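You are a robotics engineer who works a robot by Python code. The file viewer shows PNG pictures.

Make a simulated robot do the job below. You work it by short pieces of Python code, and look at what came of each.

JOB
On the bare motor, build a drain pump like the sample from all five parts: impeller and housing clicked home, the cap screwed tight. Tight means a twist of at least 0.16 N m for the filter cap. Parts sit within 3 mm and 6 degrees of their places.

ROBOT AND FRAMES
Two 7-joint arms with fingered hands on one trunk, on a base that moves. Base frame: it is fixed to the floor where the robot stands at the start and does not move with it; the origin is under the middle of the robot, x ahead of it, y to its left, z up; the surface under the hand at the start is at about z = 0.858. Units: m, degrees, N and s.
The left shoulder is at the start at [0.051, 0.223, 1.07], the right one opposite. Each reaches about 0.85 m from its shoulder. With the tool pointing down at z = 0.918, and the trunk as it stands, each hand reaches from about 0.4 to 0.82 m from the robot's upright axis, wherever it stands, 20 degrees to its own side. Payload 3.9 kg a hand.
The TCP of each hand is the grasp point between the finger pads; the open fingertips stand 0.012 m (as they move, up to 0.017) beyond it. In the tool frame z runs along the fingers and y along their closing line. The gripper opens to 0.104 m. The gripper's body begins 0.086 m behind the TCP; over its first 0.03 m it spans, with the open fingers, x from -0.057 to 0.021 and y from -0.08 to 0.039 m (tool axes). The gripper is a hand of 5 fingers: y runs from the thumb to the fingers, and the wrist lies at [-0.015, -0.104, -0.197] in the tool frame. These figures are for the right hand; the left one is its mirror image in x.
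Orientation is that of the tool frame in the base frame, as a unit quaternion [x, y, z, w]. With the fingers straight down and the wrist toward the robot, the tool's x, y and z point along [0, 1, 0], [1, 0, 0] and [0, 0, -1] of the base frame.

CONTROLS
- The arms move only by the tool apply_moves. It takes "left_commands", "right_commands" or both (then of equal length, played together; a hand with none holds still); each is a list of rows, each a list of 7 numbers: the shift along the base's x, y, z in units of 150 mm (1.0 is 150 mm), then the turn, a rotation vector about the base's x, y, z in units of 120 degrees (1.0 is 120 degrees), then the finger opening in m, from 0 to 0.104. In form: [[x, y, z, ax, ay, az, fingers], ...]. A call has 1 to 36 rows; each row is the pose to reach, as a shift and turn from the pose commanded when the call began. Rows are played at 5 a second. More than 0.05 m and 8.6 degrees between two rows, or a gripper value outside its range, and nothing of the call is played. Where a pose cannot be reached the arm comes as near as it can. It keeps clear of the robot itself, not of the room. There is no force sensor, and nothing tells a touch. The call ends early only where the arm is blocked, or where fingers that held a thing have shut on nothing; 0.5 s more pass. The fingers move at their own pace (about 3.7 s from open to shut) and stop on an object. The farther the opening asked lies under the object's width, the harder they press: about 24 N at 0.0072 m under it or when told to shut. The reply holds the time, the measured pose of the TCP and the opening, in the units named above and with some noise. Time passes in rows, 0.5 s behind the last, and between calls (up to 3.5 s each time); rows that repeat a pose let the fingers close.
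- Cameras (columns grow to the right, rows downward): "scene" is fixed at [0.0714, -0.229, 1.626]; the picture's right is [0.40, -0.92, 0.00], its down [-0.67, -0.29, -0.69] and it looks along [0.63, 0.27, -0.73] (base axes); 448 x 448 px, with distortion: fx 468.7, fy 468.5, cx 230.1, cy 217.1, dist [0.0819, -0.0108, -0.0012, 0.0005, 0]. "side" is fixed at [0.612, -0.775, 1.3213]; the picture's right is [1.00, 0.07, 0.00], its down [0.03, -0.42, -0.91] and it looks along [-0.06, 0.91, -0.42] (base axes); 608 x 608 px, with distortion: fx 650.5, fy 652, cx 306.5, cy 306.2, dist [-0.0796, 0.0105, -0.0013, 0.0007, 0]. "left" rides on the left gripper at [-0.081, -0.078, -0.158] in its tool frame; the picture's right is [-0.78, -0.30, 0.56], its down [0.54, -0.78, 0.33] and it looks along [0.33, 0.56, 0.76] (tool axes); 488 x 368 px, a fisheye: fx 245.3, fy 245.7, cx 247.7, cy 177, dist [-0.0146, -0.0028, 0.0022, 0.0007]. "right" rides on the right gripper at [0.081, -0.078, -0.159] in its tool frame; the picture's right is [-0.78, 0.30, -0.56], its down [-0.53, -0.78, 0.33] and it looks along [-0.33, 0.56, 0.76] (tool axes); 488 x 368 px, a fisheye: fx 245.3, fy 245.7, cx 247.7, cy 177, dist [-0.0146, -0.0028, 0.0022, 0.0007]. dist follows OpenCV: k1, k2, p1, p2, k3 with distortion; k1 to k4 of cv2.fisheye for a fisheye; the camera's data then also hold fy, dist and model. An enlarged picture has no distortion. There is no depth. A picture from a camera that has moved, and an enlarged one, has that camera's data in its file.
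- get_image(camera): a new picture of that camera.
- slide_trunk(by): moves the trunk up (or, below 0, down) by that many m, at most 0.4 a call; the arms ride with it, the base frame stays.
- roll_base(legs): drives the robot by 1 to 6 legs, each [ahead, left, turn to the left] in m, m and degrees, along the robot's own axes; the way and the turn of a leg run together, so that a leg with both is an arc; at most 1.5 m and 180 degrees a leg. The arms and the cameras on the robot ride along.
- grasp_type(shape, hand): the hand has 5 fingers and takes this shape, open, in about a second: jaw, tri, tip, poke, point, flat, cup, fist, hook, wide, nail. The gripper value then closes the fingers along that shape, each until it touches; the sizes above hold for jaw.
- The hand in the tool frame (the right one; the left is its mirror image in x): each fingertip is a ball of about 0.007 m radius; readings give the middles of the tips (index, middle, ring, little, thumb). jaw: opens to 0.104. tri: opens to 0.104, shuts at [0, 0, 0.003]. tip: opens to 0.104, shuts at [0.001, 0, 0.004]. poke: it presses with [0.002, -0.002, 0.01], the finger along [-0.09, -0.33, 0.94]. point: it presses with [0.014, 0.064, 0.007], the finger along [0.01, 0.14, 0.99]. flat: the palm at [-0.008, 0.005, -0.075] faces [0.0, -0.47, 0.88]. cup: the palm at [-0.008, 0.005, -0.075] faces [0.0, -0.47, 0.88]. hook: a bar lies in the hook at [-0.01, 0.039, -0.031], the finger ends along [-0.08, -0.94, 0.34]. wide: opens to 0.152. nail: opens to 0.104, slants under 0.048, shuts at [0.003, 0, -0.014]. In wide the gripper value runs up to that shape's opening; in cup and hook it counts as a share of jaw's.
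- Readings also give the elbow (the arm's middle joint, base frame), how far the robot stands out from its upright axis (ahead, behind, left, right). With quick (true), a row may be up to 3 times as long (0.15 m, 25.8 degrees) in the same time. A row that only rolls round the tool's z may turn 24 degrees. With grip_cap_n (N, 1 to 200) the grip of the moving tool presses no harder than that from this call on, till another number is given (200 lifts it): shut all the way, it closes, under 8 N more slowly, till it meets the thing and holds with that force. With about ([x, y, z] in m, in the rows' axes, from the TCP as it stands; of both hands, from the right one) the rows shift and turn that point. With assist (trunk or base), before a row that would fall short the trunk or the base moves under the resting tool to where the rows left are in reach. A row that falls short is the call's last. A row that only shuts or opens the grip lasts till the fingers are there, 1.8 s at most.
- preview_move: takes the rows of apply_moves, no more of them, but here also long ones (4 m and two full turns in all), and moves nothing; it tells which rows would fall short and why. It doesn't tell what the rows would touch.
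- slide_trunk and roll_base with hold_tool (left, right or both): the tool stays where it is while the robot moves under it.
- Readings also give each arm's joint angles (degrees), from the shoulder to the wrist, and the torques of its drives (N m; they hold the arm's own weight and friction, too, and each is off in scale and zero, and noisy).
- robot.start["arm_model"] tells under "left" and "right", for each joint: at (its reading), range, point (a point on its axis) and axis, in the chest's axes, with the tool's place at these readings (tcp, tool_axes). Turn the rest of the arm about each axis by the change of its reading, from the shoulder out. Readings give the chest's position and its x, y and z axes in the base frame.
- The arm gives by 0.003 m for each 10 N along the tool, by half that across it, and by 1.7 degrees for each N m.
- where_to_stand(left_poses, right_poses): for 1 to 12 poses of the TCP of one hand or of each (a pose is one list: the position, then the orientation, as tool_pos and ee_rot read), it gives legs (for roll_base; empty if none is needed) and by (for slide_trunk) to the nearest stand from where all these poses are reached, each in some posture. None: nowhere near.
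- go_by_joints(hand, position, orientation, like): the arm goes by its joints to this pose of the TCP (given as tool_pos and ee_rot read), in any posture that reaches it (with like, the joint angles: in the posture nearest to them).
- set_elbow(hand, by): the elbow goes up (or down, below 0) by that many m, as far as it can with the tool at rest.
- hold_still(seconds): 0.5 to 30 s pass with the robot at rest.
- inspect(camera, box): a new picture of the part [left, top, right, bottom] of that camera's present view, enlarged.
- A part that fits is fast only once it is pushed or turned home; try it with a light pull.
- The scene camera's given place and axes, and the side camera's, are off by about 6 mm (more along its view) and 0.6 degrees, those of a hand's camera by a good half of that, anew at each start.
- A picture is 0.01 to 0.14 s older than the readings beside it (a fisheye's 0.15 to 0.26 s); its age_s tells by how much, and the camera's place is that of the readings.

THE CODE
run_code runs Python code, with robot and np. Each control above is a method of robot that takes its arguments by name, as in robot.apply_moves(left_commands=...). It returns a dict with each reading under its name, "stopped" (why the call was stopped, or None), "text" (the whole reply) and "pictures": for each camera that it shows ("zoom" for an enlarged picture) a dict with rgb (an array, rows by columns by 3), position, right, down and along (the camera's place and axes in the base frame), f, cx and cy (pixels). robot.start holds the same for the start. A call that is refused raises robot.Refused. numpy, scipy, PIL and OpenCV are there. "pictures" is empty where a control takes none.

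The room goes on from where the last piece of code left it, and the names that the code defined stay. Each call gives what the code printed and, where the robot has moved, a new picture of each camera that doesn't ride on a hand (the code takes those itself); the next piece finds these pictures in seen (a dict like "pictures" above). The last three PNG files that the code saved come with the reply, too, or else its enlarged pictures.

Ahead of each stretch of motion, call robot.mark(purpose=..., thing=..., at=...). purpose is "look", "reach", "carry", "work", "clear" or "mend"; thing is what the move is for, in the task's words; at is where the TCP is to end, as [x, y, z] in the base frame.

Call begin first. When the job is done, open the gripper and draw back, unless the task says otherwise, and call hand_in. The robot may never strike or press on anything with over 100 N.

Request:
begin()

```text
The code runs in /workdir/runs/start0.
clock: 0.0
left_tool_pos: [0.5542, 0.2372, 1.1674]
left_ee_rot: [0.707, 0.707, -0.001, -0.001]
left_grip_width: 0.1037
left_shape: jaw
left_fingertips: [[-0.0058, 0.0587, 0.0032], [0.0111, 0.0593, 0.0035], [0.0273, 0.0596, 0.0001], [0.0437, 0.0571, -0.0182], [0.0001, -0.059, 0.0015]]
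left_joint angles: [106.4, 33.2, -42.1, 83.8, 60.0, -115.3, 33.4]
left_joint torques: [15.88, 1.72, 6.11, 0.77, -0.54, 0.81, 0.1]
left_elbow: [0.3288, 0.3905, 1.1277]
right_tool_pos: [0.4472, -0.2599, 1.1339]
right_ee_rot: [0.707, 0.707, -0.001, -0.001]
right_grip_width: 0.1038
right_shape: jaw
right_fingertips: [[0.0062, 0.0584, 0.0031], [-0.0106, 0.0587, 0.0043], [-0.0283, 0.0588, -0.0001], [-0.0426, 0.057, -0.0195], [-0.0003, -0.0587, 0.0019]]
right_joint angles: [106.7, 51.5, -45.8, 110.0, -100.3, 115.2, -130.6]
right_joint torques: [10.37, -0.13, 6.62, -1.57, -0.46, -0.58, 0.17]
right_elbow: [0.2593, -0.4706, 1.1163]
trunk travel left (down, up): [-0.192, 0.199]
robot x, y, heading: [0.0018, -0.0018, 0.0]
stands out: [0.63, 0.417, 0.471, 0.551]
chest position: [0.0131, -0.0007, 1.0757]
chest axes: [[0.9896, 0.0, -0.1436], [0.0, 1.0, 0.0003], [0.1436, -0.0003, 0.9896]]
at 0 s; pictures: scene, side
```

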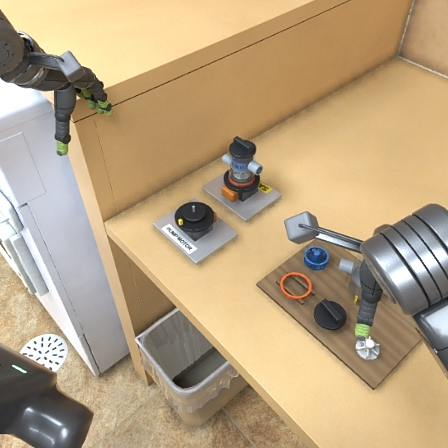

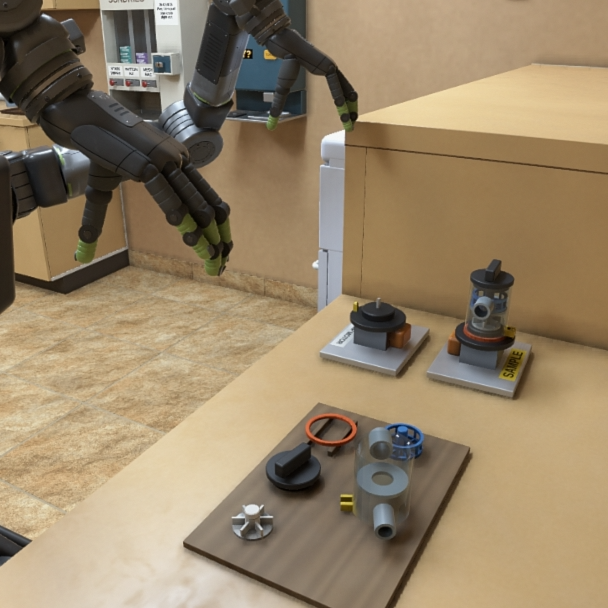

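```python
from PIL import Image
import json
print(robot.start.keys())
print(robot.start['arm_model'])
def save(p,name):
    Image.fromarray(p['rgb']).save(name)
Z={}
def zoom(cam,box,name):
    r=robot.inspect(camera=cam,box=box)
    p=r['pictures']['zoom']; Z[name]=p; save(p,name+'.png')
    print(name,{k:(np.round(v,4).tolist() if k!='rgb' and not isinstance(v,str) else None) for k,v in p.items()}, p['rgb'].shape)
    return p
zoom('side',[420,245,540,405],'s_sample')
zoom('side',[315,275,435,395],'s_motor')
zoom('side',[325,410,455,550],'s_housing')
```

```text
dict_keys(['stopped', 'text', 'clock', 'left_tool_pos', 'left_ee_rot', 'left_grip_width', 'left_shape', 'left_fingertips', 'left_joint angles', 'left_joint torques', 'left_elbow', 'right_tool_pos', 'right_ee_rot', 'right_grip_width', 'right_shape', 'right_fingertips', 'right_joint angles', 'right_joint torques', 'right_elbow', 'trunk travel left (down, up)', 'robot x, y, heading', 'stands out', 'chest position', 'chest axes', 'pictures', 'arm_model'])
{'left': {'at': [106.42, 33.21, -42.09, 83.8, 60.03, -115.29, 33.45], 'range': [[-66.0, 170.0], [-23.0, 147.0], [-147.0, 147.0], [2.0, 144.0], [-164.0, 164.0], [-115.0, 115.0], [-172.0, 172.0]], 'point': [[0.0378, 0.1539, 0.0004], [0.0378, 0.2234, 0.0003], [0.1167, 0.2772, 0.0237], [0.3034, 0.3916, 0.0946], [0.341, 0.3555, 0.1786], [0.3876, 0.2531, 0.3507], [0.4267, 0.2531, 0.312]], 'axis': [[0.0, -1.0, 0.0003], [-0.2846, 0.0003, 0.9587], [-0.8021, -0.5477, -0.2379], [0.5804, -0.6211, -0.5267], [-0.2266, 0.4981, -0.837], [-0.3878, -0.8344, -0.3916], [-0.711, 0.0004, 0.7032]], 'slides': [False, False, False, False, False, False, False], 'tcp': [0.5195, 0.238, 0.1706], 'tool_axes': [[0.0002, 1.0, -0.0004], [0.9895, -0.0001, 0.1447], [0.1447, -0.0004, -0.9895]]}, 'right':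 {'at': [106.68, 51.5, -45.83, 110.01, -100.28, 115.18, -130.6], 'range': [[-66.0, 170.0], [-23.0, 147.0], [-147.0, 147.0], [2.0, 144.0], [-164.0, 164.0], [-115.0, 115.0], [-172.0, 172.0]], 'point': [[0.0378, -0.1532, 0.0005], [0.0378, -0.2227, 0.0005], [0.0964, -0.2996, 0.0182], [0.2398, -0.4701, 0.0761], [0.2641, -0.4153, 0.1545], [0.2872, -0.2739, 0.3021], [0.3262, -0.2739, 0.2634]], 'axis': [[0.0, -1.0, 0.0003], [0.2889, -0.0003, -0.9574], [0.596, -0.7825, 0.1801], [-0.7292, -0.4336, 0.5294], [0.112, 0.6876, 0.7174], [-0.5341, 0.6505, -0.54], [0.7107, -0.0005, -0.7035]], 'slides': [False, False, False, False, False, False, False], 'tcp': [0.419, -0.259, 0.1219], 'tool_axes': [[0.0001, 1.0, -0.0006], [0.9895, 0.0, 0.1443], [0.1443, -0.0006, -0.9895]]}}
s_sample {'position': [0.612, -0.775, 1.3213], 'right': [0.9978, 0.0668, 0.0], 'down': [0.0278, -0.4151, -0.9094], 'along': [-0.0607, 0.9073, -0.416], 'f': 2450.2, 'cx': -355.3, 'cy': 231.7, 'age_s': 0.106, 'rgb': None} (608, 608, 3)
s_motor {'position': [0.612, -0.775, 1.3213], 'right': [0.9978, 0.0668, 0.0], 'down': [0.0278, -0.4151, -0.9094], 'along': [-0.0607, 0.9073, -0.416], 'f': 3280.0, 'cx': -43.0, 'cy': 157.8, 'age_s': 0.106, 'rgb': None} (608, 608, 3)
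s_housing {'position': [0.612, -0.775, 1.3213], 'right': [0.9978, 0.0668, 0.0], 'down': [0.0278, -0.4151, -0.9094], 'along': [-0.0607, 0.9073, -0.416], 'f': 2754.9, 'cx': -54.7, 'cy': -439.8, 'age_s': 0.106, 'rgb': None} (608, 608, 3)
at 0 s; pictures: s_sample.png, s_motor.png, s_housing.png
```

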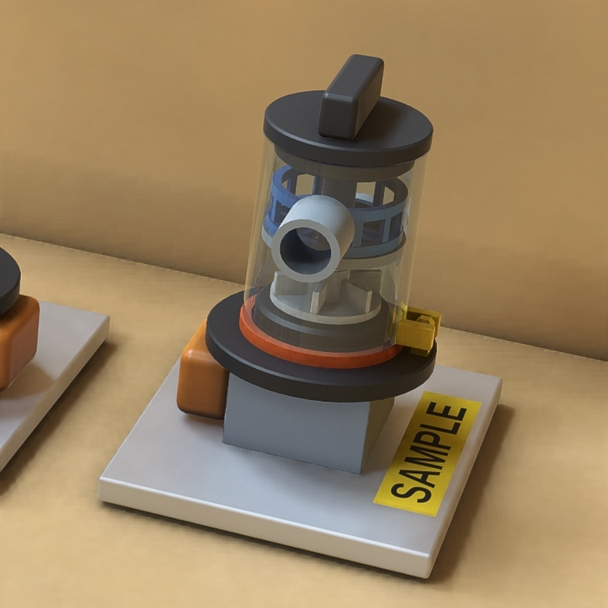

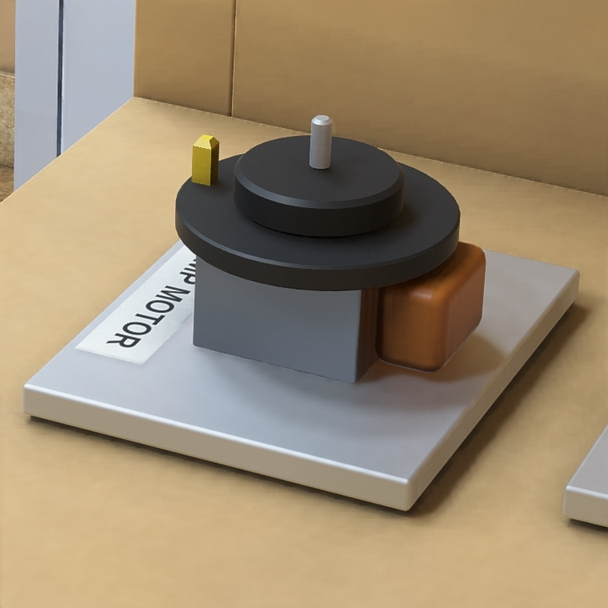

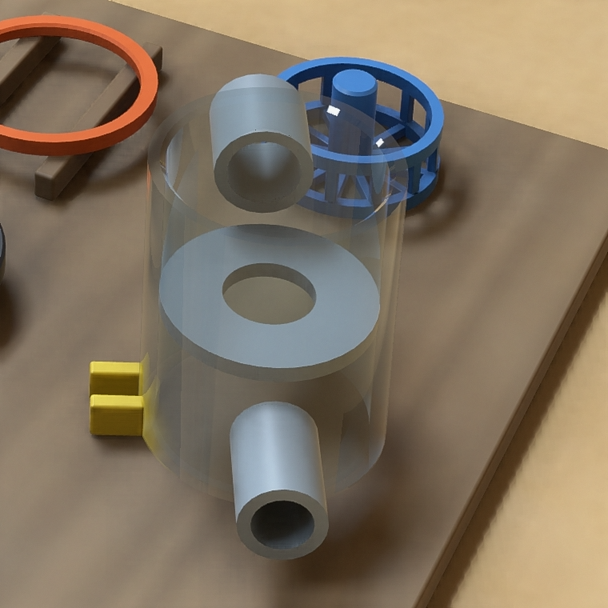

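```python
zoom('side',[210,480,300,570],'s_imp')
zoom('side',[250,425,340,515],'s_cap')
zoom('side',[285,385,375,475],'s_ring')
```

```text
s_imp {'position': [0.612, -0.775, 1.3213], 'right': [0.9978, 0.0668, 0.0], 'down': [0.0278, -0.4151, -0.9094], 'along': [-0.0607, 0.9073, -0.416], 'f': 4246.9, 'cx': 645.8, 'cy': -1139.7, 'age_s': 0.106, 'rgb': None} (608, 608, 3)
s_cap {'position': [0.612, -0.775, 1.3213], 'right': [0.9978, 0.0668, 0.0], 'down': [0.0278, -0.4151, -0.9094], 'along': [-0.0607, 0.9073, -0.416], 'f': 4321.0, 'cx': 381.3, 'cy': -789.9, 'age_s': 0.106, 'rgb': None} (608, 608, 3)
s_ring {'position': [0.612, -0.775, 1.3213], 'right': [0.9978, 0.0668, 0.0], 'down': [0.0278, -0.4151, -0.9094], 'along': [-0.0607, 0.9073, -0.416], 'f': 4353.1, 'cx': 145.6, 'cy': -527.0, 'age_s': 0.106, 'rgb': None} (608, 608, 3)
at 0 s; pictures: s_imp.png, s_cap.png, s_ring.png
```

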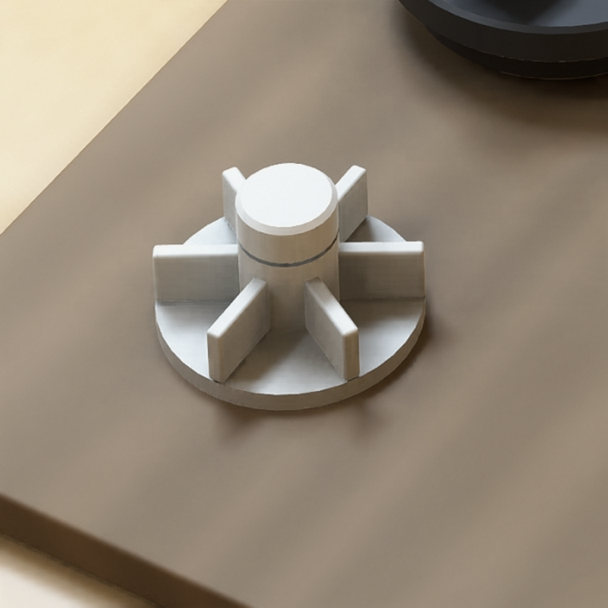

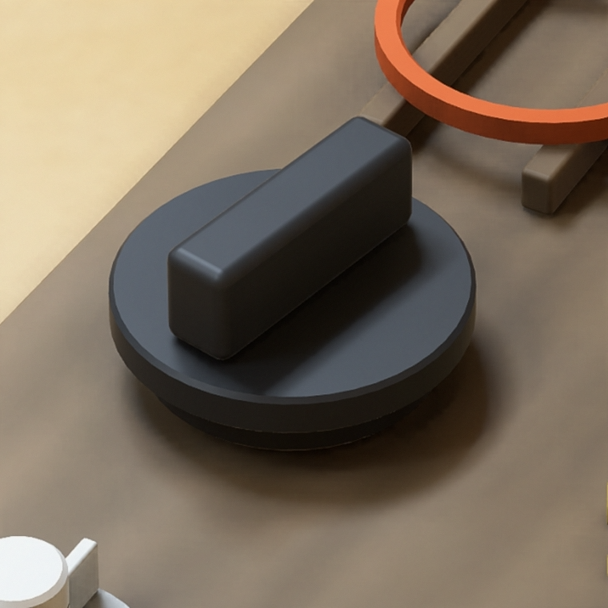

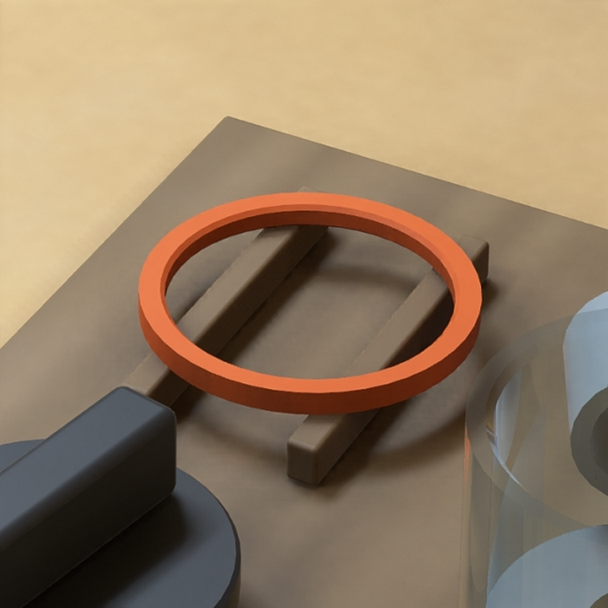

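```python
zoom('scene',[195,130,290,225],'c_sample')
zoom('scene',[150,180,240,270],'c_motor')
zoom('scene',[270,235,380,345],'c_parts')
```

```text
c_sample {'position': [0.0714, -0.229, 1.626], 'right': [0.3984, -0.9172, 0.0], 'down': [-0.6667, -0.2896, -0.6868], 'along': [0.6299, 0.2736, -0.7269], 'f': 2213.0, 'cx': 165.4, 'cy': 410.1, 'age_s': 0.08, 'rgb': None} (448, 448, 3)
c_motor {'position': [0.0714, -0.229, 1.626], 'right': [0.3984, -0.9172, 0.0], 'down': [-0.6667, -0.2896, -0.6868], 'along': [0.6299, 0.2736, -0.7269], 'f': 2333.5, 'cx': 398.2, 'cy': 184.6, 'age_s': 0.08, 'rgb': None} (448, 448, 3)
c_parts {'position': [0.0714, -0.229, 1.626], 'right': [0.3984, -0.9172, 0.0], 'down': [-0.6667, -0.2896, -0.6868], 'along': [0.6299, 0.2736, -0.7269], 'f': 1918.8, 'cx': -161.4, 'cy': -73.1, 'age_s': 0.08, 'rgb': None} (448, 448, 3)
at 0 s; pictures: c_sample.png, c_motor.png, c_parts.png
```

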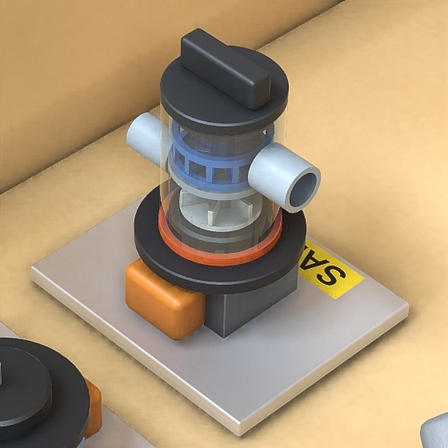

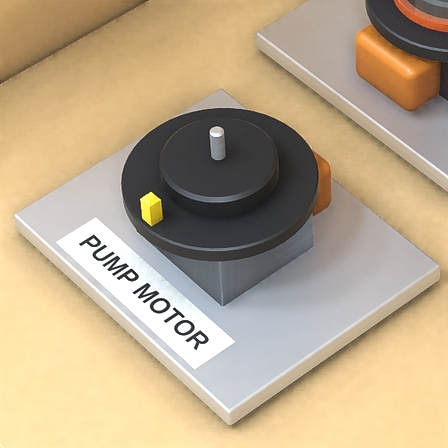

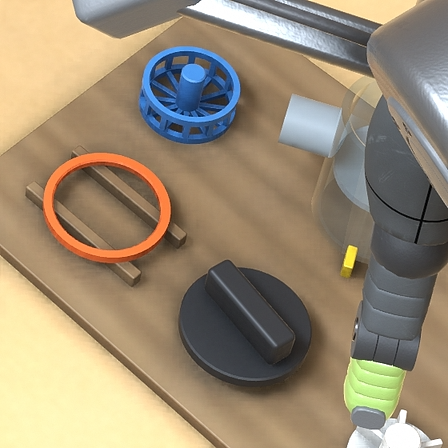

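```python
zoom('scene',[330,310,405,385],'c_imp')
for c in ['left','right']:
    r=robot.get_image(camera=c); p=r['pictures'][c]; Z[c+'0']=p; save(p,c+'0.png')
    print({k:v for k,v in p.items() if k!='rgb'})
```

```text
c_imp {'position': [0.0714, -0.229, 1.626], 'right': [0.3984, -0.9172, 0.0], 'down': [-0.6667, -0.2896, -0.6868], 'along': [0.6299, 0.2736, -0.7269], 'f': 2832.6, 'cx': -595.1, 'cy': -554.8, 'age_s': 0.08, 'rgb': None} (448, 448, 3)
{'position': array([0.4771, 0.1556, 1.3257]), 'right': array([-0.2949, -0.7768, -0.5564]), 'down': array([-0.7778,  0.5334, -0.3325]), 'along': array([ 0.555 ,  0.3348, -0.7616]), 'f': 245.3, 'cx': 247.7, 'cy': 177.0, 'fy': 245.7, 'dist': array([-0.0146, -0.0028,  0.0022,  0.0007]), 'model': 'fisheye', 'age_s': 0.225}
{'position': array([ 0.3698, -0.1795,  1.2935]), 'right': array([ 0.2965, -0.776 ,  0.5568]), 'down': array([-0.777 , -0.5349, -0.3318]), 'along': array([ 0.5552, -0.3343, -0.7616]), 'f': 245.3, 'cx': 247.7, 'cy': 177.0, 'fy': 245.7, 'dist': array([-0.0146, -0.0028,  0.0022,  0.0007]), 'model': 'fisheye', 'age_s': 0.237}
at 0 s; pictures: c_imp.png, left0.png, right0.png
```

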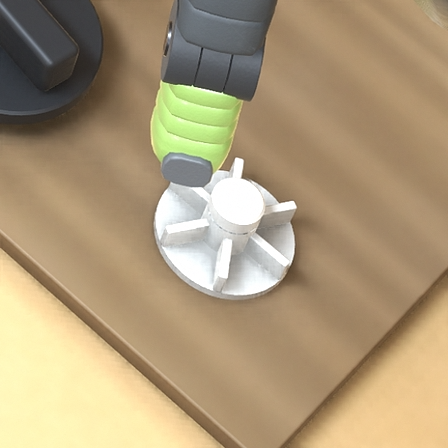

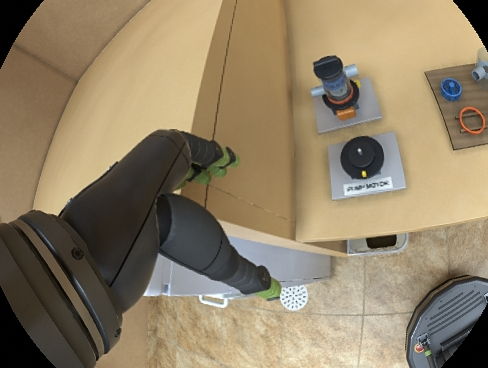

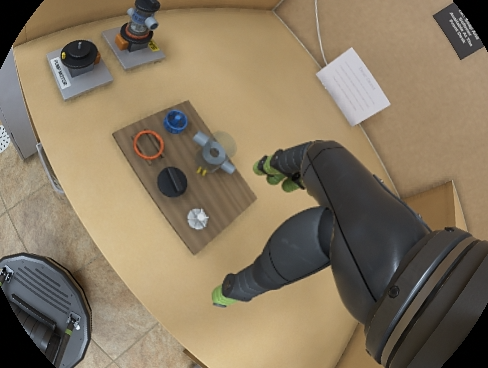

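```python
zoom('left',[320,122,410,208],'l_motor')
zoom('left',[300,50,390,136],'l_sample')
zoom('right',[180,115,255,190],'r_housing')
```

```text
l_motor {'position': [0.4771, 0.1556, 1.3257], 'right': [-0.2949, -0.7768, -0.5564], 'down': [-0.7778, 0.5334, -0.3325], 'along': [0.555, 0.3348, -0.7616], 'f': 975.6, 'cx': -296.8, 'cy': 302.7, 'age_s': 0.225, 'rgb': None} (488, 488, 3)
l_sample {'position': [0.4771, 0.1556, 1.3257], 'right': [-0.2949, -0.7768, -0.5564], 'down': [-0.7778, 0.5334, -0.3325], 'along': [0.555, 0.3348, -0.7616], 'f': 926.9, 'cx': -203.0, 'cy': 630.7, 'age_s': 0.225, 'rgb': None} (488, 488, 3)
r_housing {'position': [0.3698, -0.1795, 1.2935], 'right': [0.2965, -0.776, 0.5568], 'down': [-0.777, -0.5349, -0.3318], 'along': [0.5552, -0.3343, -0.7616], 'f': 1522.1, 'cx': 441.3, 'cy': 404.5, 'age_s': 0.237, 'rgb': None} (488, 488, 3)
at 0 s; pictures: l_motor.png, l_sample.png, r_housing.png
```

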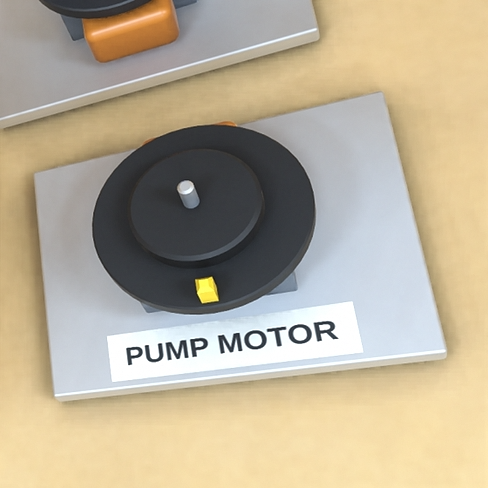

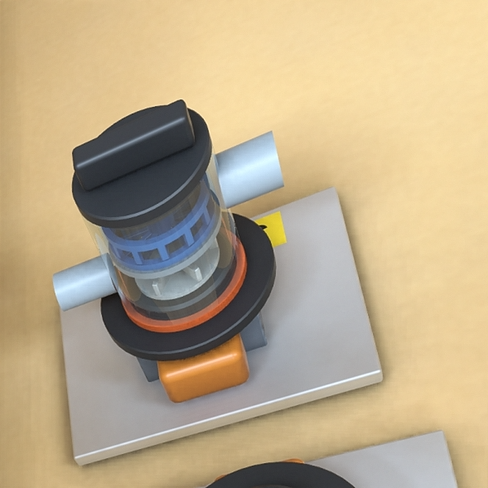

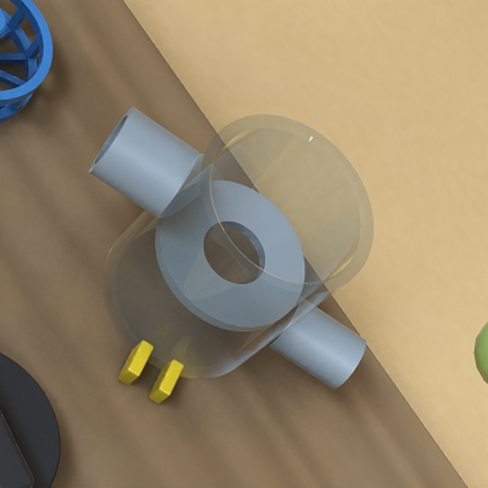

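```python
zoom('right',[105,95,265,260],'r_board')
zoom('right',[40,0,175,110],'r_motor')
zoom('right',[305,40,400,135],'r_paper')
```

```text
r_board {'position': [0.3698, -0.1795, 1.2935], 'right': [0.2965, -0.776, 0.5568], 'down': [-0.777, -0.5349, -0.3318], 'along': [0.5552, -0.3343, -0.7616], 'f': 608.4, 'cx': 433.0, 'cy': 242.2, 'age_s': 0.237, 'rgb': None} (488, 488, 3)
r_motor {'position': [0.3698, -0.1795, 1.2935], 'right': [0.2965, -0.776, 0.5568], 'down': [-0.777, -0.5349, -0.3318], 'along': [0.5552, -0.3343, -0.7616], 'f': 263.0, 'cx': 563.8, 'cy': 563.8, 'age_s': 0.237, 'rgb': None} (488, 488, 3)
r_paper {'position': [0.3698, -0.1795, 1.2935], 'right': [0.2965, -0.776, 0.5568], 'down': [-0.777, -0.5349, -0.3318], 'along': [0.5552, -0.3343, -0.7616], 'f': 820.0, 'cx': -197.6, 'cy': 623.7, 'age_s': 0.237, 'rgb': None} (488, 488, 3)
at 0 s; pictures: r_board.png, r_motor.png, r_paper.png
```

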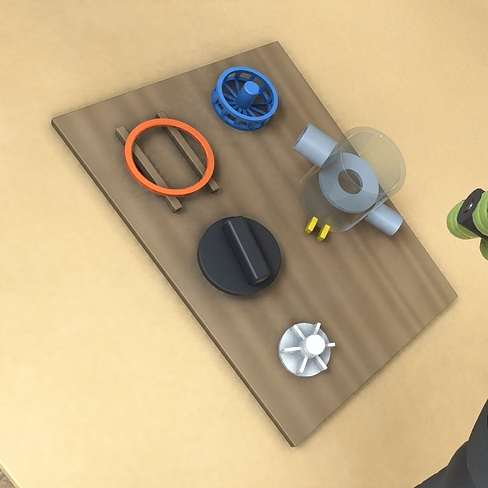

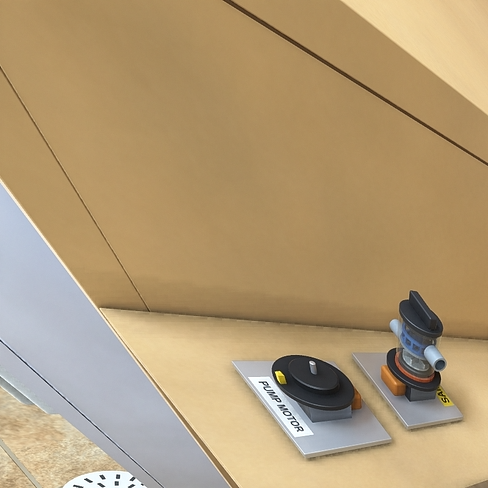

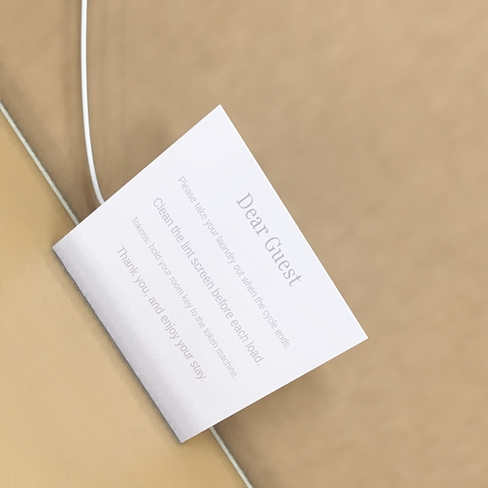

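```python
from scipy.spatial.transform import Rotation as R
from scipy.optimize import least_squares
import cv2
def camR(p): return np.array([p['right'],p['down'],p['along']],float)
def ortho(M):
    U,S,V=np.linalg.svd(M); return U@V
CORR={}  # per camera group: (dpos, drotvec)
def grp(name): return name.split('_')[0]
def cam(name,corr=None):
    p=Z[name]; Rm=ortho(camR(p)); c=np.array(p['position'],float)
    cr=(corr if corr is not None else CORR).get(grp(name))
    if cr is not None:
        c=c+cr[:3]; Rm=Rm@R.from_rotvec(cr[3:]).as_matrix().T
    return c,Rm,p['f'],p['cx'],p['cy']
def proj(name,X,corr=None):
    c,Rm,f,cx,cy=cam(name,corr); q=(np.atleast_2d(X)-c)@Rm.T
    return np.stack([f*q[:,0]/q[:,2]+cx,f*q[:,1]/q[:,2]+cy],1)
def ray(name,uv,corr=None):
    c,Rm,f,cx,cy=cam(name,corr); d=np.array([(uv[0]-cx)/f,(uv[1]-cy)/f,1])@Rm
    return c,d/np.linalg.norm(d)
def tri(obs,corr=None):
    A=np.zeros((3,3));b=np.zeros(3);rs=[]
    for n,uv in obs.items():
        c,d=ray(n,uv,corr); M=np.eye(3)-np.outer(d,d); A+=M;b+=M@c;rs.append((c,M))
    X=np.linalg.solve(A,b)
    return X,[round(1000*np.linalg.norm(M@(X-c)),1) for c,M in rs]
def onz(name,uv,z):
    c,d=ray(name,uv); return c+d*(z-c[2])/d[2]
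F={
 'mp_mm':{'s_motor':(25,385),'c_motor':(230,414),'l_motor':(446,353),'r_motor':(305,455)},
 'mp_pm':{'s_motor':(409,481),'c_motor':(439,269),'l_motor':(383,92),'r_motor':(391,438)},
 'mp_pp':{'s_motor':(579,270),'c_motor':(222,89),'l_motor':(34,172)},
 'mp_mp':{'c_motor':(14,216),'l_motor':(55,396),'r_motor':(233,361)},
 'shaft':{'s_motor':(321,119),'c_motor':(217,131),'l_motor':(185,187),'r_motor':(311,363)},
 'sp_mm':{'s_sample':(99,480),'c_sample':(240,424),'l_sample':(381,372),'r_motor':(407,426)},
 'sp_pm':{'s_sample':(429,556),'c_sample':(409,309),'l_sample':(335,187),'r_motor':(463,416)},
 'imp':{'s_imp':(287,196),'c_imp':(237,202),'r_board':(315,345)},
 'bask':{'s_housing':(354,81),'c_parts':(194,73),'r_board':(251,88)},
}
for k,o in F.items(): print(k,*tri(o))
zoom('side',[60,170,260,290],'s_rhand')
zoom('side',[255,50,375,150],'s_lhand')
zoom('scene',[40,70,130,165],'c_lhand')
```

```text
mp_mm [0.58314529 0.0652615  0.86451856] [np.float64(7.5), np.float64(3.9), np.float64(5.8), np.float64(6.1)]
mp_pm [0.69105173 0.01675909 0.8662419 ] [np.float64(7.4), np.float64(3.9), np.float64(6.5), np.float64(6.1)]
mp_pp [0.75133594 0.1550004  0.86744042] [np.float64(8.1), np.float64(1.1), np.float64(7.5)]
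mp_mp [0.65428775 0.20761146 0.85408114] [np.float64(4.3), np.float64(1.9), np.float64(2.5)]
shaft [0.66745877 0.10947242 0.93384622] [np.float64(8.0), np.float64(3.3), np.float64(6.5), np.float64(5.4)]
sp_mm [0.73428795 0.01692106 0.86596686] [np.float64(8.2), np.float64(4.2), np.float64(6.8), np.float64(6.3)]
sp_pm [ 0.84235266 -0.02994126  0.86716781] [np.float64(7.4), np.float64(4.4), np.float64(8.0), np.float64(7.3)]
imp [ 0.52968931 -0.29482896  0.88832153] [np.float64(3.8), np.float64(7.0), np.float64(4.5)]
bask [ 0.68252746 -0.15882093  0.89319449] [np.float64(4.1), np.float64(6.8), np.float64(5.1)]
s_rhand {'position': [0.612, -0.775, 1.3213], 'right': [0.9978, 0.0668, 0.0], 'down': [0.0278, -0.4151, -0.9094], 'along': [-0.0607, 0.9073, -0.416], 'f': 1940.9, 'cx': 746.9, 'cy': 533.5, 'age_s': 0.106, 'rgb': None} (608, 608, 3)
s_lhand {'position': [0.612, -0.775, 1.3213], 'right': [0.9978, 0.0668, 0.0], 'down': [0.0278, -0.4151, -0.9094], 'along': [-0.0607, 0.9073, -0.416], 'f': 3257.3, 'cx': 261.3, 'cy': 1342.8, 'age_s': 0.106, 'rgb': None} (608, 608, 3)
c_lhand {'position': [0.0714, -0.229, 1.626], 'right': [0.3984, -0.9172, 0.0], 'down': [-0.6667, -0.2896, -0.6868], 'along': [0.6299, 0.2736, -0.7269], 'f': 2232.2, 'cx': 906.2, 'cy': 692.3, 'age_s': 0.08, 'rgb': None} (448, 448, 3)
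at 0 s; pictures: s_rhand.png, s_lhand.png, c_lhand.png
```

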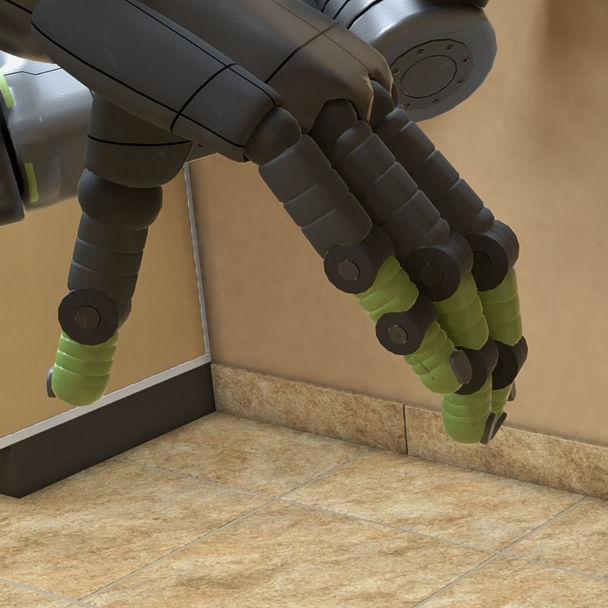

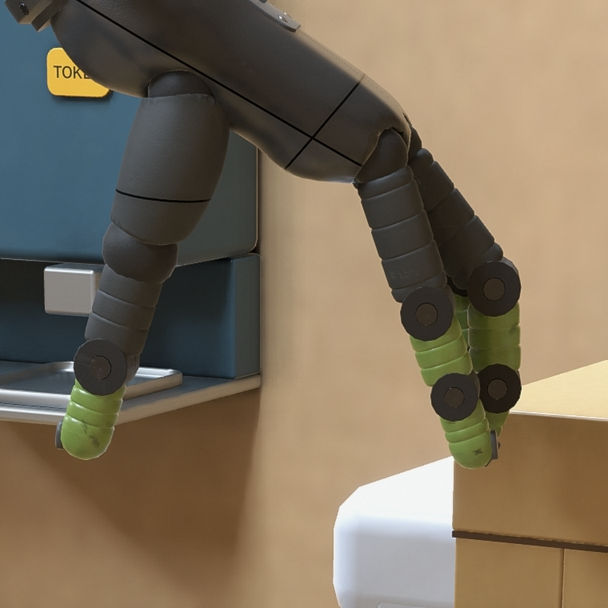

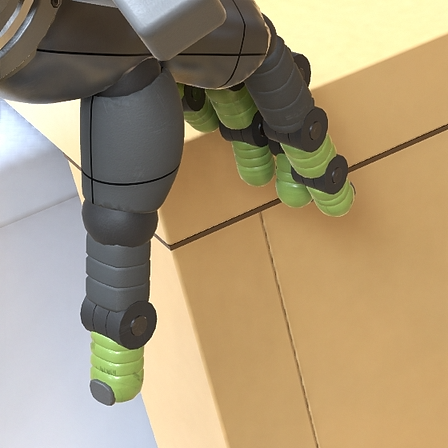

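```python
zoom('right',[190,135,320,320],'r_hand')
zoom('left',[170,135,300,320],'l_hand')
zoom('side',[175,390,485,607],'s_board')
def tips(r,hand):
    Rm=R.from_quat(r[hand+'_ee_rot']).as_matrix()
    return np.array(r[hand+'_tool_pos'])+np.array(r[hand+'_fingertips'])@Rm.T
TL=tips(robot.start,'left');TR=tips(robot.start,'right')
for n,T in [('s_lhand',TL),('c_lhand',TL),('l_hand',TL),('s_rhand',TR),('c_imp',TR),('r_hand',TR)]:
    print(n,np.round(proj(n,T)).tolist())
```

```text
r_hand {'position': [0.3698, -0.1795, 1.2935], 'right': [0.2965, -0.776, 0.5568], 'down': [-0.777, -0.5349, -0.3318], 'along': [0.5552, -0.3343, -0.7616], 'f': 563.6, 'cx': 222.8, 'cy': 100.1, 'age_s': 0.237, 'rgb': None} (488, 488, 3)
l_hand {'position': [0.4771, 0.1556, 1.3257], 'right': [-0.2949, -0.7768, -0.5564], 'down': [-0.7778, 0.5334, -0.3325], 'along': [0.555, 0.3348, -0.7616], 'f': 560.5, 'cx': 280.0, 'cy': 100.1, 'age_s': 0.225, 'rgb': None} (488, 488, 3)
s_board {'position': [0.612, -0.775, 1.3213], 'right': [0.9978, 0.0668, 0.0], 'down': [0.0278, -0.4151, -0.9094], 'along': [-0.0607, 0.9073, -0.416], 'f': 1246.6, 'cx': 257.7, 'cy': -5.3, 'age_s': 0.106, 'rgb': None} (608, 608, 3)
s_lhand [[488.0, 428.0], [490.0, 421.0], [492.0, 401.0], [486.0, 332.0], [100.0, 414.0]]
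c_lhand [[332.0, 200.0], [293.0, 189.0], [254.0, 171.0], [201.0, 120.0], [113.0, 381.0]]
l_hand [[258.0, 71.0], [226.0, 93.0], [192.0, 111.0], [132.0, 123.0], [351.0, 391.0]]
s_rhand [[499.0, 374.0], [489.0, 398.0], [477.0, 406.0], [455.0, 356.0], [92.0, 367.0]]
c_imp [[289.0, -293.0], [365.0, -267.0], [452.0, -254.0], [545.0, -282.0], [203.0, 149.0]]
r_hand [[241.0, 70.0], [271.0, 94.0], [309.0, 113.0], [368.0, 120.0], [147.0, 389.0]]
at 0 s; pictures: r_hand.png, l_hand.png, s_board.png
```

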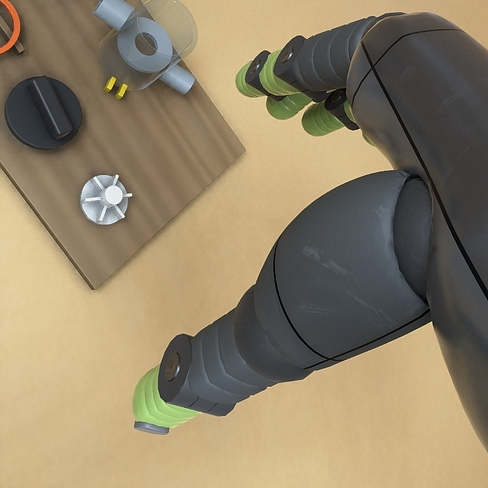

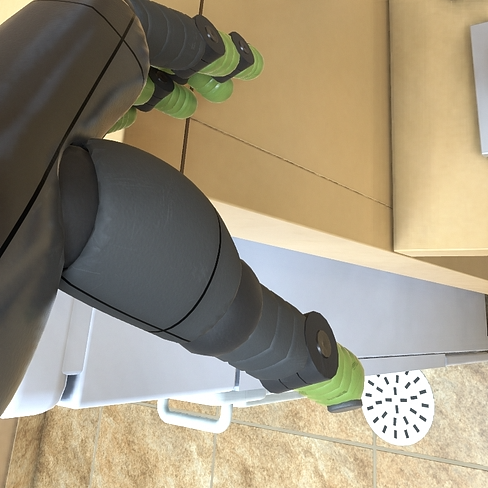

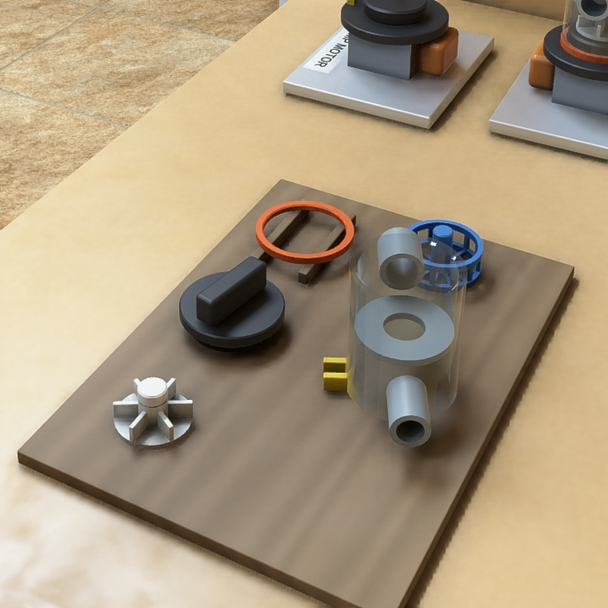

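```python
F.update({
 'b_mp':{'s_ring':(228,116),'r_board':(51,119)},
 'b_pp':{'s_board':(574,266),'r_board':(277,41)},
 'b_mm':{'s_board':(18,453),'r_board':(296,446),'r_hand':(94,289)},
 'rail':{'s_ring':(302,443),'c_parts':(183,237),'r_board':(217,187)},
 'key':{'s_motor':(206,137),'c_motor':(150,196),'l_motor':(205,282),'r_motor':(277,372)},
 'sp_mp':{'c_sample':(31,266),'l_sample':(76,459),'r_motor':(352,353)},
})
A={
 'lth':(TL[4],{'s_lhand':(85,436),'c_lhand':(116,381),'l_hand':(341,381)}),
 'lix':(TL[0],{'s_lhand':(471,445),'c_lhand':(333,197),'l_hand':(247,64)}),
 'lmd':(TL[1],{'c_lhand':(294,188),'l_hand':(217,87)}),
 'lrg':(TL[2],{'c_lhand':(256,167),'l_hand':(181,104)}),
 'rth':(TR[4],{'s_rhand':(79,381),'c_imp':(191,143),'r_hand':(155,403)}),
 'rix':(TR[0],{'r_hand':(252,81)}),
 'rmd':(TR[1],{'r_hand':(282,104)}),
 'rrg':(TR[2],{'s_rhand':(466,421),'r_hand':(318,120)}),
}
def crop(name,uv,half=15,S=150,pts=None,label=''):
    im=Z[name]['rgb']; s=S/(2*half)
    M=np.array([[s,0,S/2-s*uv[0]],[0,s,S/2-s*uv[1]]])
    o=cv2.warpAffine(im,M,(S,S),flags=cv2.INTER_CUBIC).copy()
    if pts is None: cv2.drawMarker(o,(S//2,S//2),(255,0,0),cv2.MARKER_CROSS,9,1)
    else:
        for q in pts:
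            w=M@np.array([q[0],q[1],1]); 
            if np.all(np.abs(w)<5000): cv2.circle(o,(int(round(w[0]*16)),int(round(w[1]*16))),12,(255,0,255),-1,cv2.LINE_AA,4)
    cv2.putText(o,label,(2,11),0,0.38,(255,0,0),1)
    return o
def mosaic(ims,n,fn):
    ims=list(ims)
    while len(ims)%n: ims.append(np.zeros_like(ims[0]))
    Image.fromarray(np.vstack([np.hstack(ims[i:i+n]) for i in range(0,len(ims),n)])).save(fn)
ims=[crop(n,uv,12,120,label=k+' '+n[:5]) for k,o in F.items() for n,uv in o.items()]
mosaic(ims,8,'m1.png')
ims=[crop(n,uv,50,200,label=k+' '+n) for k,(X,o) in A.items() for n,uv in o.items()]
mosaic(ims,5,'m2.png')
```

```text
at 0 s; pictures: m1.png, m2.png
```

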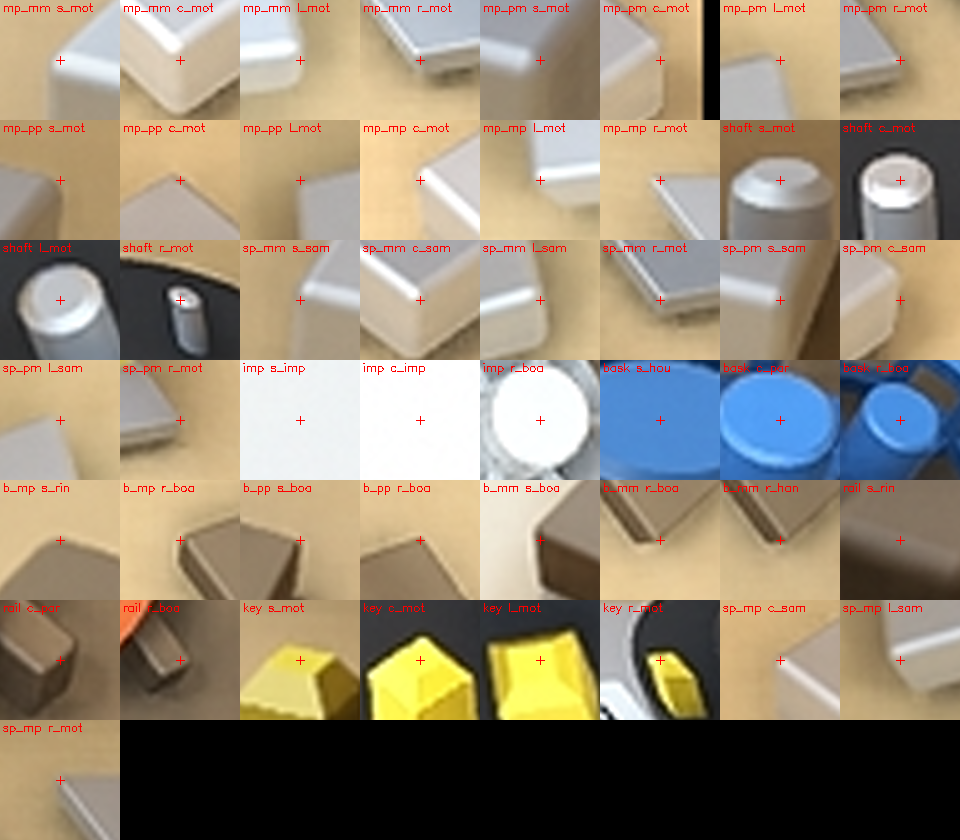

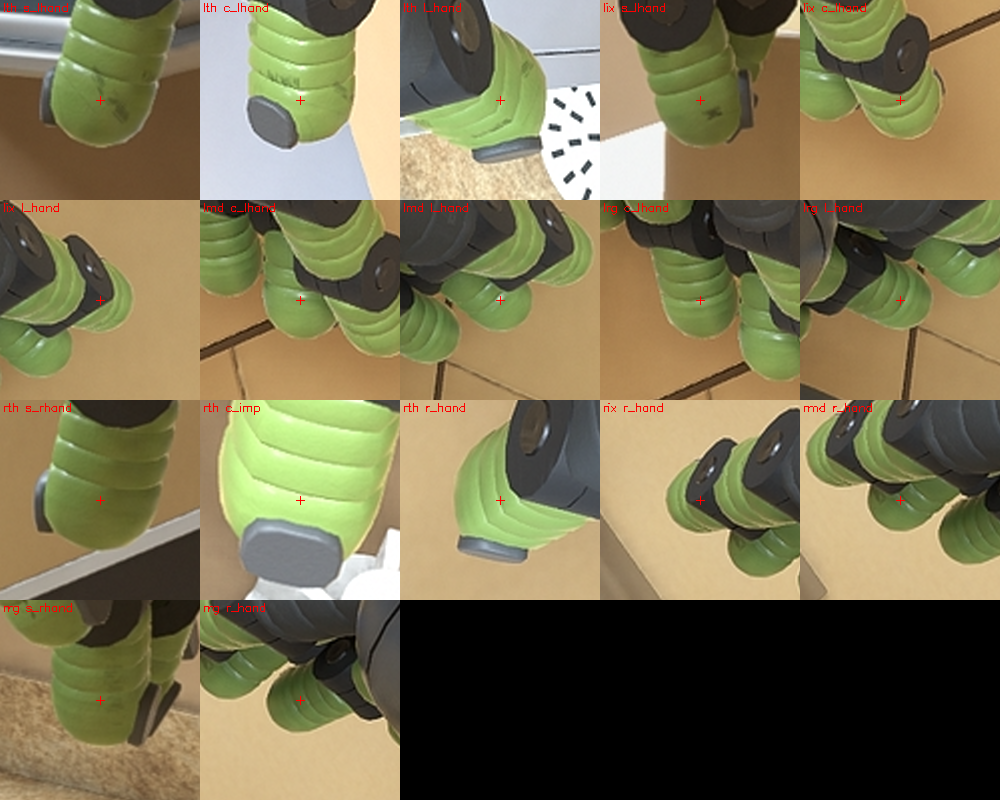

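```python
F={
 'mp_mm':{'s_motor':(24,385),'c_motor':(229,412),'l_motor':(446,351.5),'r_motor':(305,454)},
 'mp_pm':{'s_motor':(408,481),'c_motor':(438.7,266.5),'l_motor':(382.5,91.3),'r_motor':(390.8,438)},
 'mp_pp':{'s_motor':(579,270),'c_motor':(221,88),'l_motor':(33.5,172)},
 'mp_mp':{'c_motor':(14,215),'l_motor':(54.3,395.5),'r_motor':(231.5,360)},
 'shaft':{'s_motor':(321.3,118),'c_motor':(216.3,130),'l_motor':(185,185.5),'r_motor':(311.7,362)},
 'sp_mm':{'s_sample':(99.5,477.5),'c_sample':(239.7,422.5),'l_sample':(380.7,369.5),'r_motor':(407.5,425.7)},
 'sp_pm':{'s_sample':(429,555),'c_sample':(408.7,304),'l_sample':(334.7,185.5),'r_motor':(462.3,416.5)},
 'sp_mp':{'c_sample':(30.5,266.3),'l_sample':(74.5,458.5),'r_motor':(352,352)},
 'imp':{'s_imp':(287,196),'c_imp':(237,202),'r_board':(315.3,344)},
 'bask':{'s_housing':(354,80),'c_parts':(193,71.5),'r_board':(251,87)},
 'b_mp':{'s_ring':(227,115),'r_board':(50.7,118.5)},
 'b_pp':{'s_board':(574,265.5),'r_board':(277,40.6)},
 'b_mm':{'s_board':(17.5,452.5),'r_board':(295,445.5),'r_hand':(94.3,289)},
 'key':{'s_motor':(206.5,136),'c_motor':(150,194.5),'l_motor':(204.7,281)},
}
def BA(F,A,groups='sclr',planes=(),verbose=True,asig=0.001):
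    keys=list(F); X0=np.array([tri(F[k],{})[0] for k in keys])
    ng=len(groups)
    def unpack(x): return {g:x[6*i:6*i+6] for i,g in enumerate(groups)},x[6*ng:].reshape(-1,3)
    def res(x):
        corr,X=unpack(x); r=[]
        for g in groups:
            sp,sr=(0.005,np.radians(0.45)) if g in 'sc' else (0.0025,np.radians(0.3))
            r+=list(corr[g][:3]/sp)+list(corr[g][3:]/sr)
        def e(P,n,uv,s):
            c,d=ray(n,uv,corr); v=P-c; return list((v-d*(v@d))/s)
        for k,P in zip(keys,X):
            for n,uv in F[k].items(): r+=e(P,n,uv,0.0005)
        for k,(P,o) in A.items():
            for n,uv in o.items(): r+=e(P,n,uv,asig)
        for pl in planes:
            z=np.array([X[keys.index(k),2] for k in pl]); r+=list((z-z.mean())/0.0004)
        return np.array(r)
    s=least_squares(res,np.r_[np.zeros(6*ng),X0.ravel()],x_scale=0.001,loss='soft_l1')
    corr,X=unpack(s.x)
    if verbose:
        for g in groups: print(g,np.round(corr[g][:3]*1000,1),np.round(np.degrees(corr[g][3:]),2))
        for k,P in zip(keys,X): print(k,np.round(P,4),[float(v) for v in tri(F[k],corr)[1]])
        for k,(P,o) in A.items():
            out=[]
            for n,uv in o.items():
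                c,d=ray(n,uv,corr); v=P-c; out.append(np.round(1000*(v-d*(v@d)),1).tolist())
            print(k,out)
    return corr,dict(zip(keys,X))
planes=[[k for k in F if k[:2] in('mp','sp')],['b_mp','b_pp','b_mm']]
corr,PX=BA(F,A,planes=planes); CORR.update(corr)
```

```text
s [1.4 2.  2.1] [ 0.16 -0.09 -0.18]
c [-2.6 -0.8  4.5] [-0.17  0.11 -0.03]
l [-1.8 -1.5 -1.2] [-0.07  0.66 -0.04]
r [0.2 4.9 1.6] [0.14 0.2  0.45]
mp_mm [0.5802 0.0661 0.8693] [0.4, 0.1, 0.5, 0.7]
mp_pm [0.6879 0.0182 0.8694] [0.2, 0.3, 0.1, 0.2]
mp_pp [0.7492 0.1536 0.8693] [0.0, 0.1, 0.1]
mp_mp [0.641  0.2019 0.8694] [0.4, 0.1, 0.4]
shaft [0.6645 0.1099 0.9377] [0.1, 0.2, 0.3, 0.4]
sp_mm [0.7313 0.0181 0.8694] [0.2, 0.4, 0.1, 0.2]
sp_pm [ 0.8394 -0.028   0.8693] [0.5, 0.3, 0.5, 1.1]
sp_mp [0.7893 0.1549 0.8694] [0.3, 0.7, 1.0]
imp [ 0.5308 -0.2921  0.8883] [0.0, 0.3, 0.3]
bask [ 0.6843 -0.1547  0.8932] [0.4, 0.4, 0.1]
b_mp [ 0.5843 -0.0641  0.8659] [0.3, 0.3]
b_pp [ 0.7647 -0.1478  0.866 ] [0.1, 0.1]
b_mm [ 0.4672 -0.3173  0.8659] [0.2, 0.4, 0.3]
key [0.6316 0.1244 0.9246] [0.1, 0.2, 0.2]
lth [[-0.3, 0.2, 1.3], [0.3, 0.3, 0.6], [0.4, 0.4, 0.3]]
lix [[0.2, -0.1, -0.4], [-0.5, 0.1, -0.4], [-0.2, -0.1, -0.2]]
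lmd [[0.0, 0.0, 0.1], [0.3, 0.0, 0.2]]
lrg [[-0.6, 0.1, -0.6], [-0.1, -0.3, -0.4]]
rth [[-0.1, -0.1, -0.1], [0.4, 0.3, 0.2], [1.9, -0.6, 0.5]]
rix [[0.1, 0.3, -0.0]]
rmd [[0.1, 0.5, -0.2]]
rrg [[-0.6, -0.1, 0.0], [-0.8, -0.8, -0.1]]
at 0 s; pictures: none, as the robot has not moved
```

```python
from scipy.ndimage import map_coordinates, gaussian_filter
def circ(c,r,n=72,a0=0,a1=360):
    a=np.radians(np.linspace(a0,a1,n,endpoint=False)); return np.array(c)+np.stack([r*np.cos(a),r*np.sin(a),0*a],1)
def overlay(name,ptsets,fn=None,scale=1.5,box=None):
    im=Z[name]['rgb']; 
    if box is None: box=[0,0,im.shape[1],im.shape[0]]
    M=np.array([[scale,0,-scale*box[0]],[0,scale,-scale*box[1]]],float)
    o=cv2.warpAffine(im,M,(int((box[2]-box[0])*scale),int((box[3]-box[1])*scale)),flags=cv2.INTER_CUBIC).copy()
    cols=[(255,0,255),(0,255,0),(0,255,255),(255,0,0),(255,255,0),(0,0,255),(255,255,255)]
    for i,P in enumerate(ptsets):
        for q in proj(name,P):
            w=M@np.array([q[0],q[1],1])
            if np.all(np.abs(w)<5000): cv2.circle(o,(int(round(w[0]*16)),int(round(w[1]*16))),14,cols[i%7],-1,cv2.LINE_AA,4)
    if fn: Image.fromarray(o).save(fn)
    return o
def fitpts(obs,init,fix=()):
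    # obs: {name:[(u,v),...]} points on a level circle; init (x,y,z,r)
    init=np.array(init,float); free=[i for i in range(4) if i not in fix]
    def res(v):
        x=init.copy(); x[free]=v; r=[]
        for n,pts in obs.items():
            for uv in pts:
                P=onz(n,uv,x[2]); r.append(np.hypot(*(P[:2]-x[:2]))-x[3])
        return np.array(r)*1000
    s=least_squares(res,init[free],x_scale=0.001); x=init.copy(); x[free]=s.x
    return np.round(x,4),np.round(s.fun,1)
print('flange',*fitpts({'s_motor':[(175,208),(461,214),(318,271)],'c_motor':[(121,178),(319,178),(220,108),(220,252)],'l_motor':[(92,228),(315,205),(213,125),(195,307)]},(0.6645,0.11,0.91,0.042)))
print('boss top',*fitpts({'s_motor':[(237,167),(400,171),(318,203),(320,135)],'c_motor':[(162,155),(275,155),(218,197)],'l_motor':[(131,208),(260,195),(190,255)]},(0.6645,0.11,0.92,0.025)))
print('ring out',*fitpts({'s_ring':[(139,288),(482,291),(310,193),(310,393)],'c_parts':[(43,200),(171,207),(104,153),(110,257)],'r_board':[(125,150),(215,160),(165,118),(175,191)]},(0.6,-0.13,0.88,0.03)))
print('ring in',*fitpts({'s_ring':[(161,288),(458,291),(310,204),(310,379)]},(0.6,-0.13,0.879,0.025),fix=(2,)))
print('cap top',*fitpts({'s_cap':[(109,287),(476,287),(293,168),(293,403)],'c_parts':[(179,318),(312,327),(242,267),(250,379)],'r_board':[(198,252),(282,256),(238,216),(243,294)]},(0.56,-0.2,0.885,0.03)))
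print('imp disc',*fitpts({'s_imp':[(154,303),(426,300),(290,394)],'c_imp':[(154,224),(297,238),(236,294)],'r_board':[(279,348),(331,352),(306,376),(304,322)]},(0.53,-0.29,0.869,0.02)))
print('imp hub',*fitpts({'s_imp':[(235,200),(338,199),(288,235)]},(0.53,-0.29,0.887,0.008),fix=(2,)))
print('basket top',*fitpts({'s_housing':[(444,112),(355,56),(365,163)],'c_parts':[(141,82),(240,87),(189,46),(193,122)],'r_board':[(217,92),(279,96),(245,66),(251,121)]},(0.684,-0.155,0.885,0.023)))
print('basket post',*fitpts({'s_housing':[(332,83),(377,83),(354,69),(355,96)]},(0.684,-0.155,0.8928,0.006),fix=(2,)))
print('ledge out',*fitpts({'s_housing':[(159,291),(380,297),(268,224),(272,367)],'r_housing':[(157,240),(304,270),(250,327),(215,180)]},(0.65,-0.28,0.9,0.025)))
print('ledge hole',*fitpts({'s_housing':[(222,292),(316,295),(268,263),(270,324)],'r_housing':[(204,248),(265,257),(238,283),(230,221)]},(0.65,-0.28,0.9,0.011)))
print('hous top',*fitpts({'s_housing':[(147,160),(407,172)],'r_housing':[(268,114),(373,222),(201,185),(310,293)]},(0.65,-0.28,0.94,0.029)))
```

```text
flange [0.6649 0.1098 0.9085 0.0419] [ 0.5  0.   0.   0.3  0.2  0.2  0.3  0.1 -0.1 -0.5 -1. ]
boss top [0.6646 0.1095 0.9218 0.0238] [ 0.4 -0.2  0.6  0.2  0.3 -0.2 -0.7 -0.1  0.  -0.4]
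ring out [ 0.6031 -0.1384  0.8788  0.0298] [ 0.7 -0.4 -0.1  0.3  0.6  0.1 -0.3  0.2 -0.   0.9 -0.3 -1.8]
ring in [ 0.6024 -0.1386  0.879   0.0261] [-0.1 -0.1  0.1  0.1]
cap top [ 0.5646 -0.2159  0.8812  0.0295] [ 0.  -0.3 -0.3  0.   0.5 -0.3 -0.1 -1.   0.5  0.9 -0.3  0.3]
imp disc [ 0.5311 -0.2923  0.8705  0.0203] [ 0.1 -0.4  0.4  0.4  0.1 -0.6  0.1  0.3 -0.1 -0.2]
imp hub [ 0.5306 -0.2913  0.887   0.0075] [0. 0. 0.]
basket top [ 0.6844 -0.1552  0.8845  0.0245] [-0.5 -0.4 -0.1  0.6 -0.9 -0.3 -0.6  0.   1.4  0.3  0.4]
basket post [ 0.6841 -0.1556  0.8928  0.0061] [-0.1 -0.1  0.1  0.1]
ledge out [ 0.6567 -0.256   0.9032  0.0256] [-0.   0.  -0.2 -0.2  0.3  0.3 -0.1 -0.1]
ledge hole [ 0.6568 -0.2566  0.9037  0.0108] [ 0.3 -0.2 -0.1  0.1 -0.1  0.  -0.3  0.3]
hous top [ 0.6563 -0.2563  0.9413  0.0293] [ 0.   0.   0.1 -0.1 -0.1  0.1]
at 0 s; pictures: none, as the robot has not moved
```

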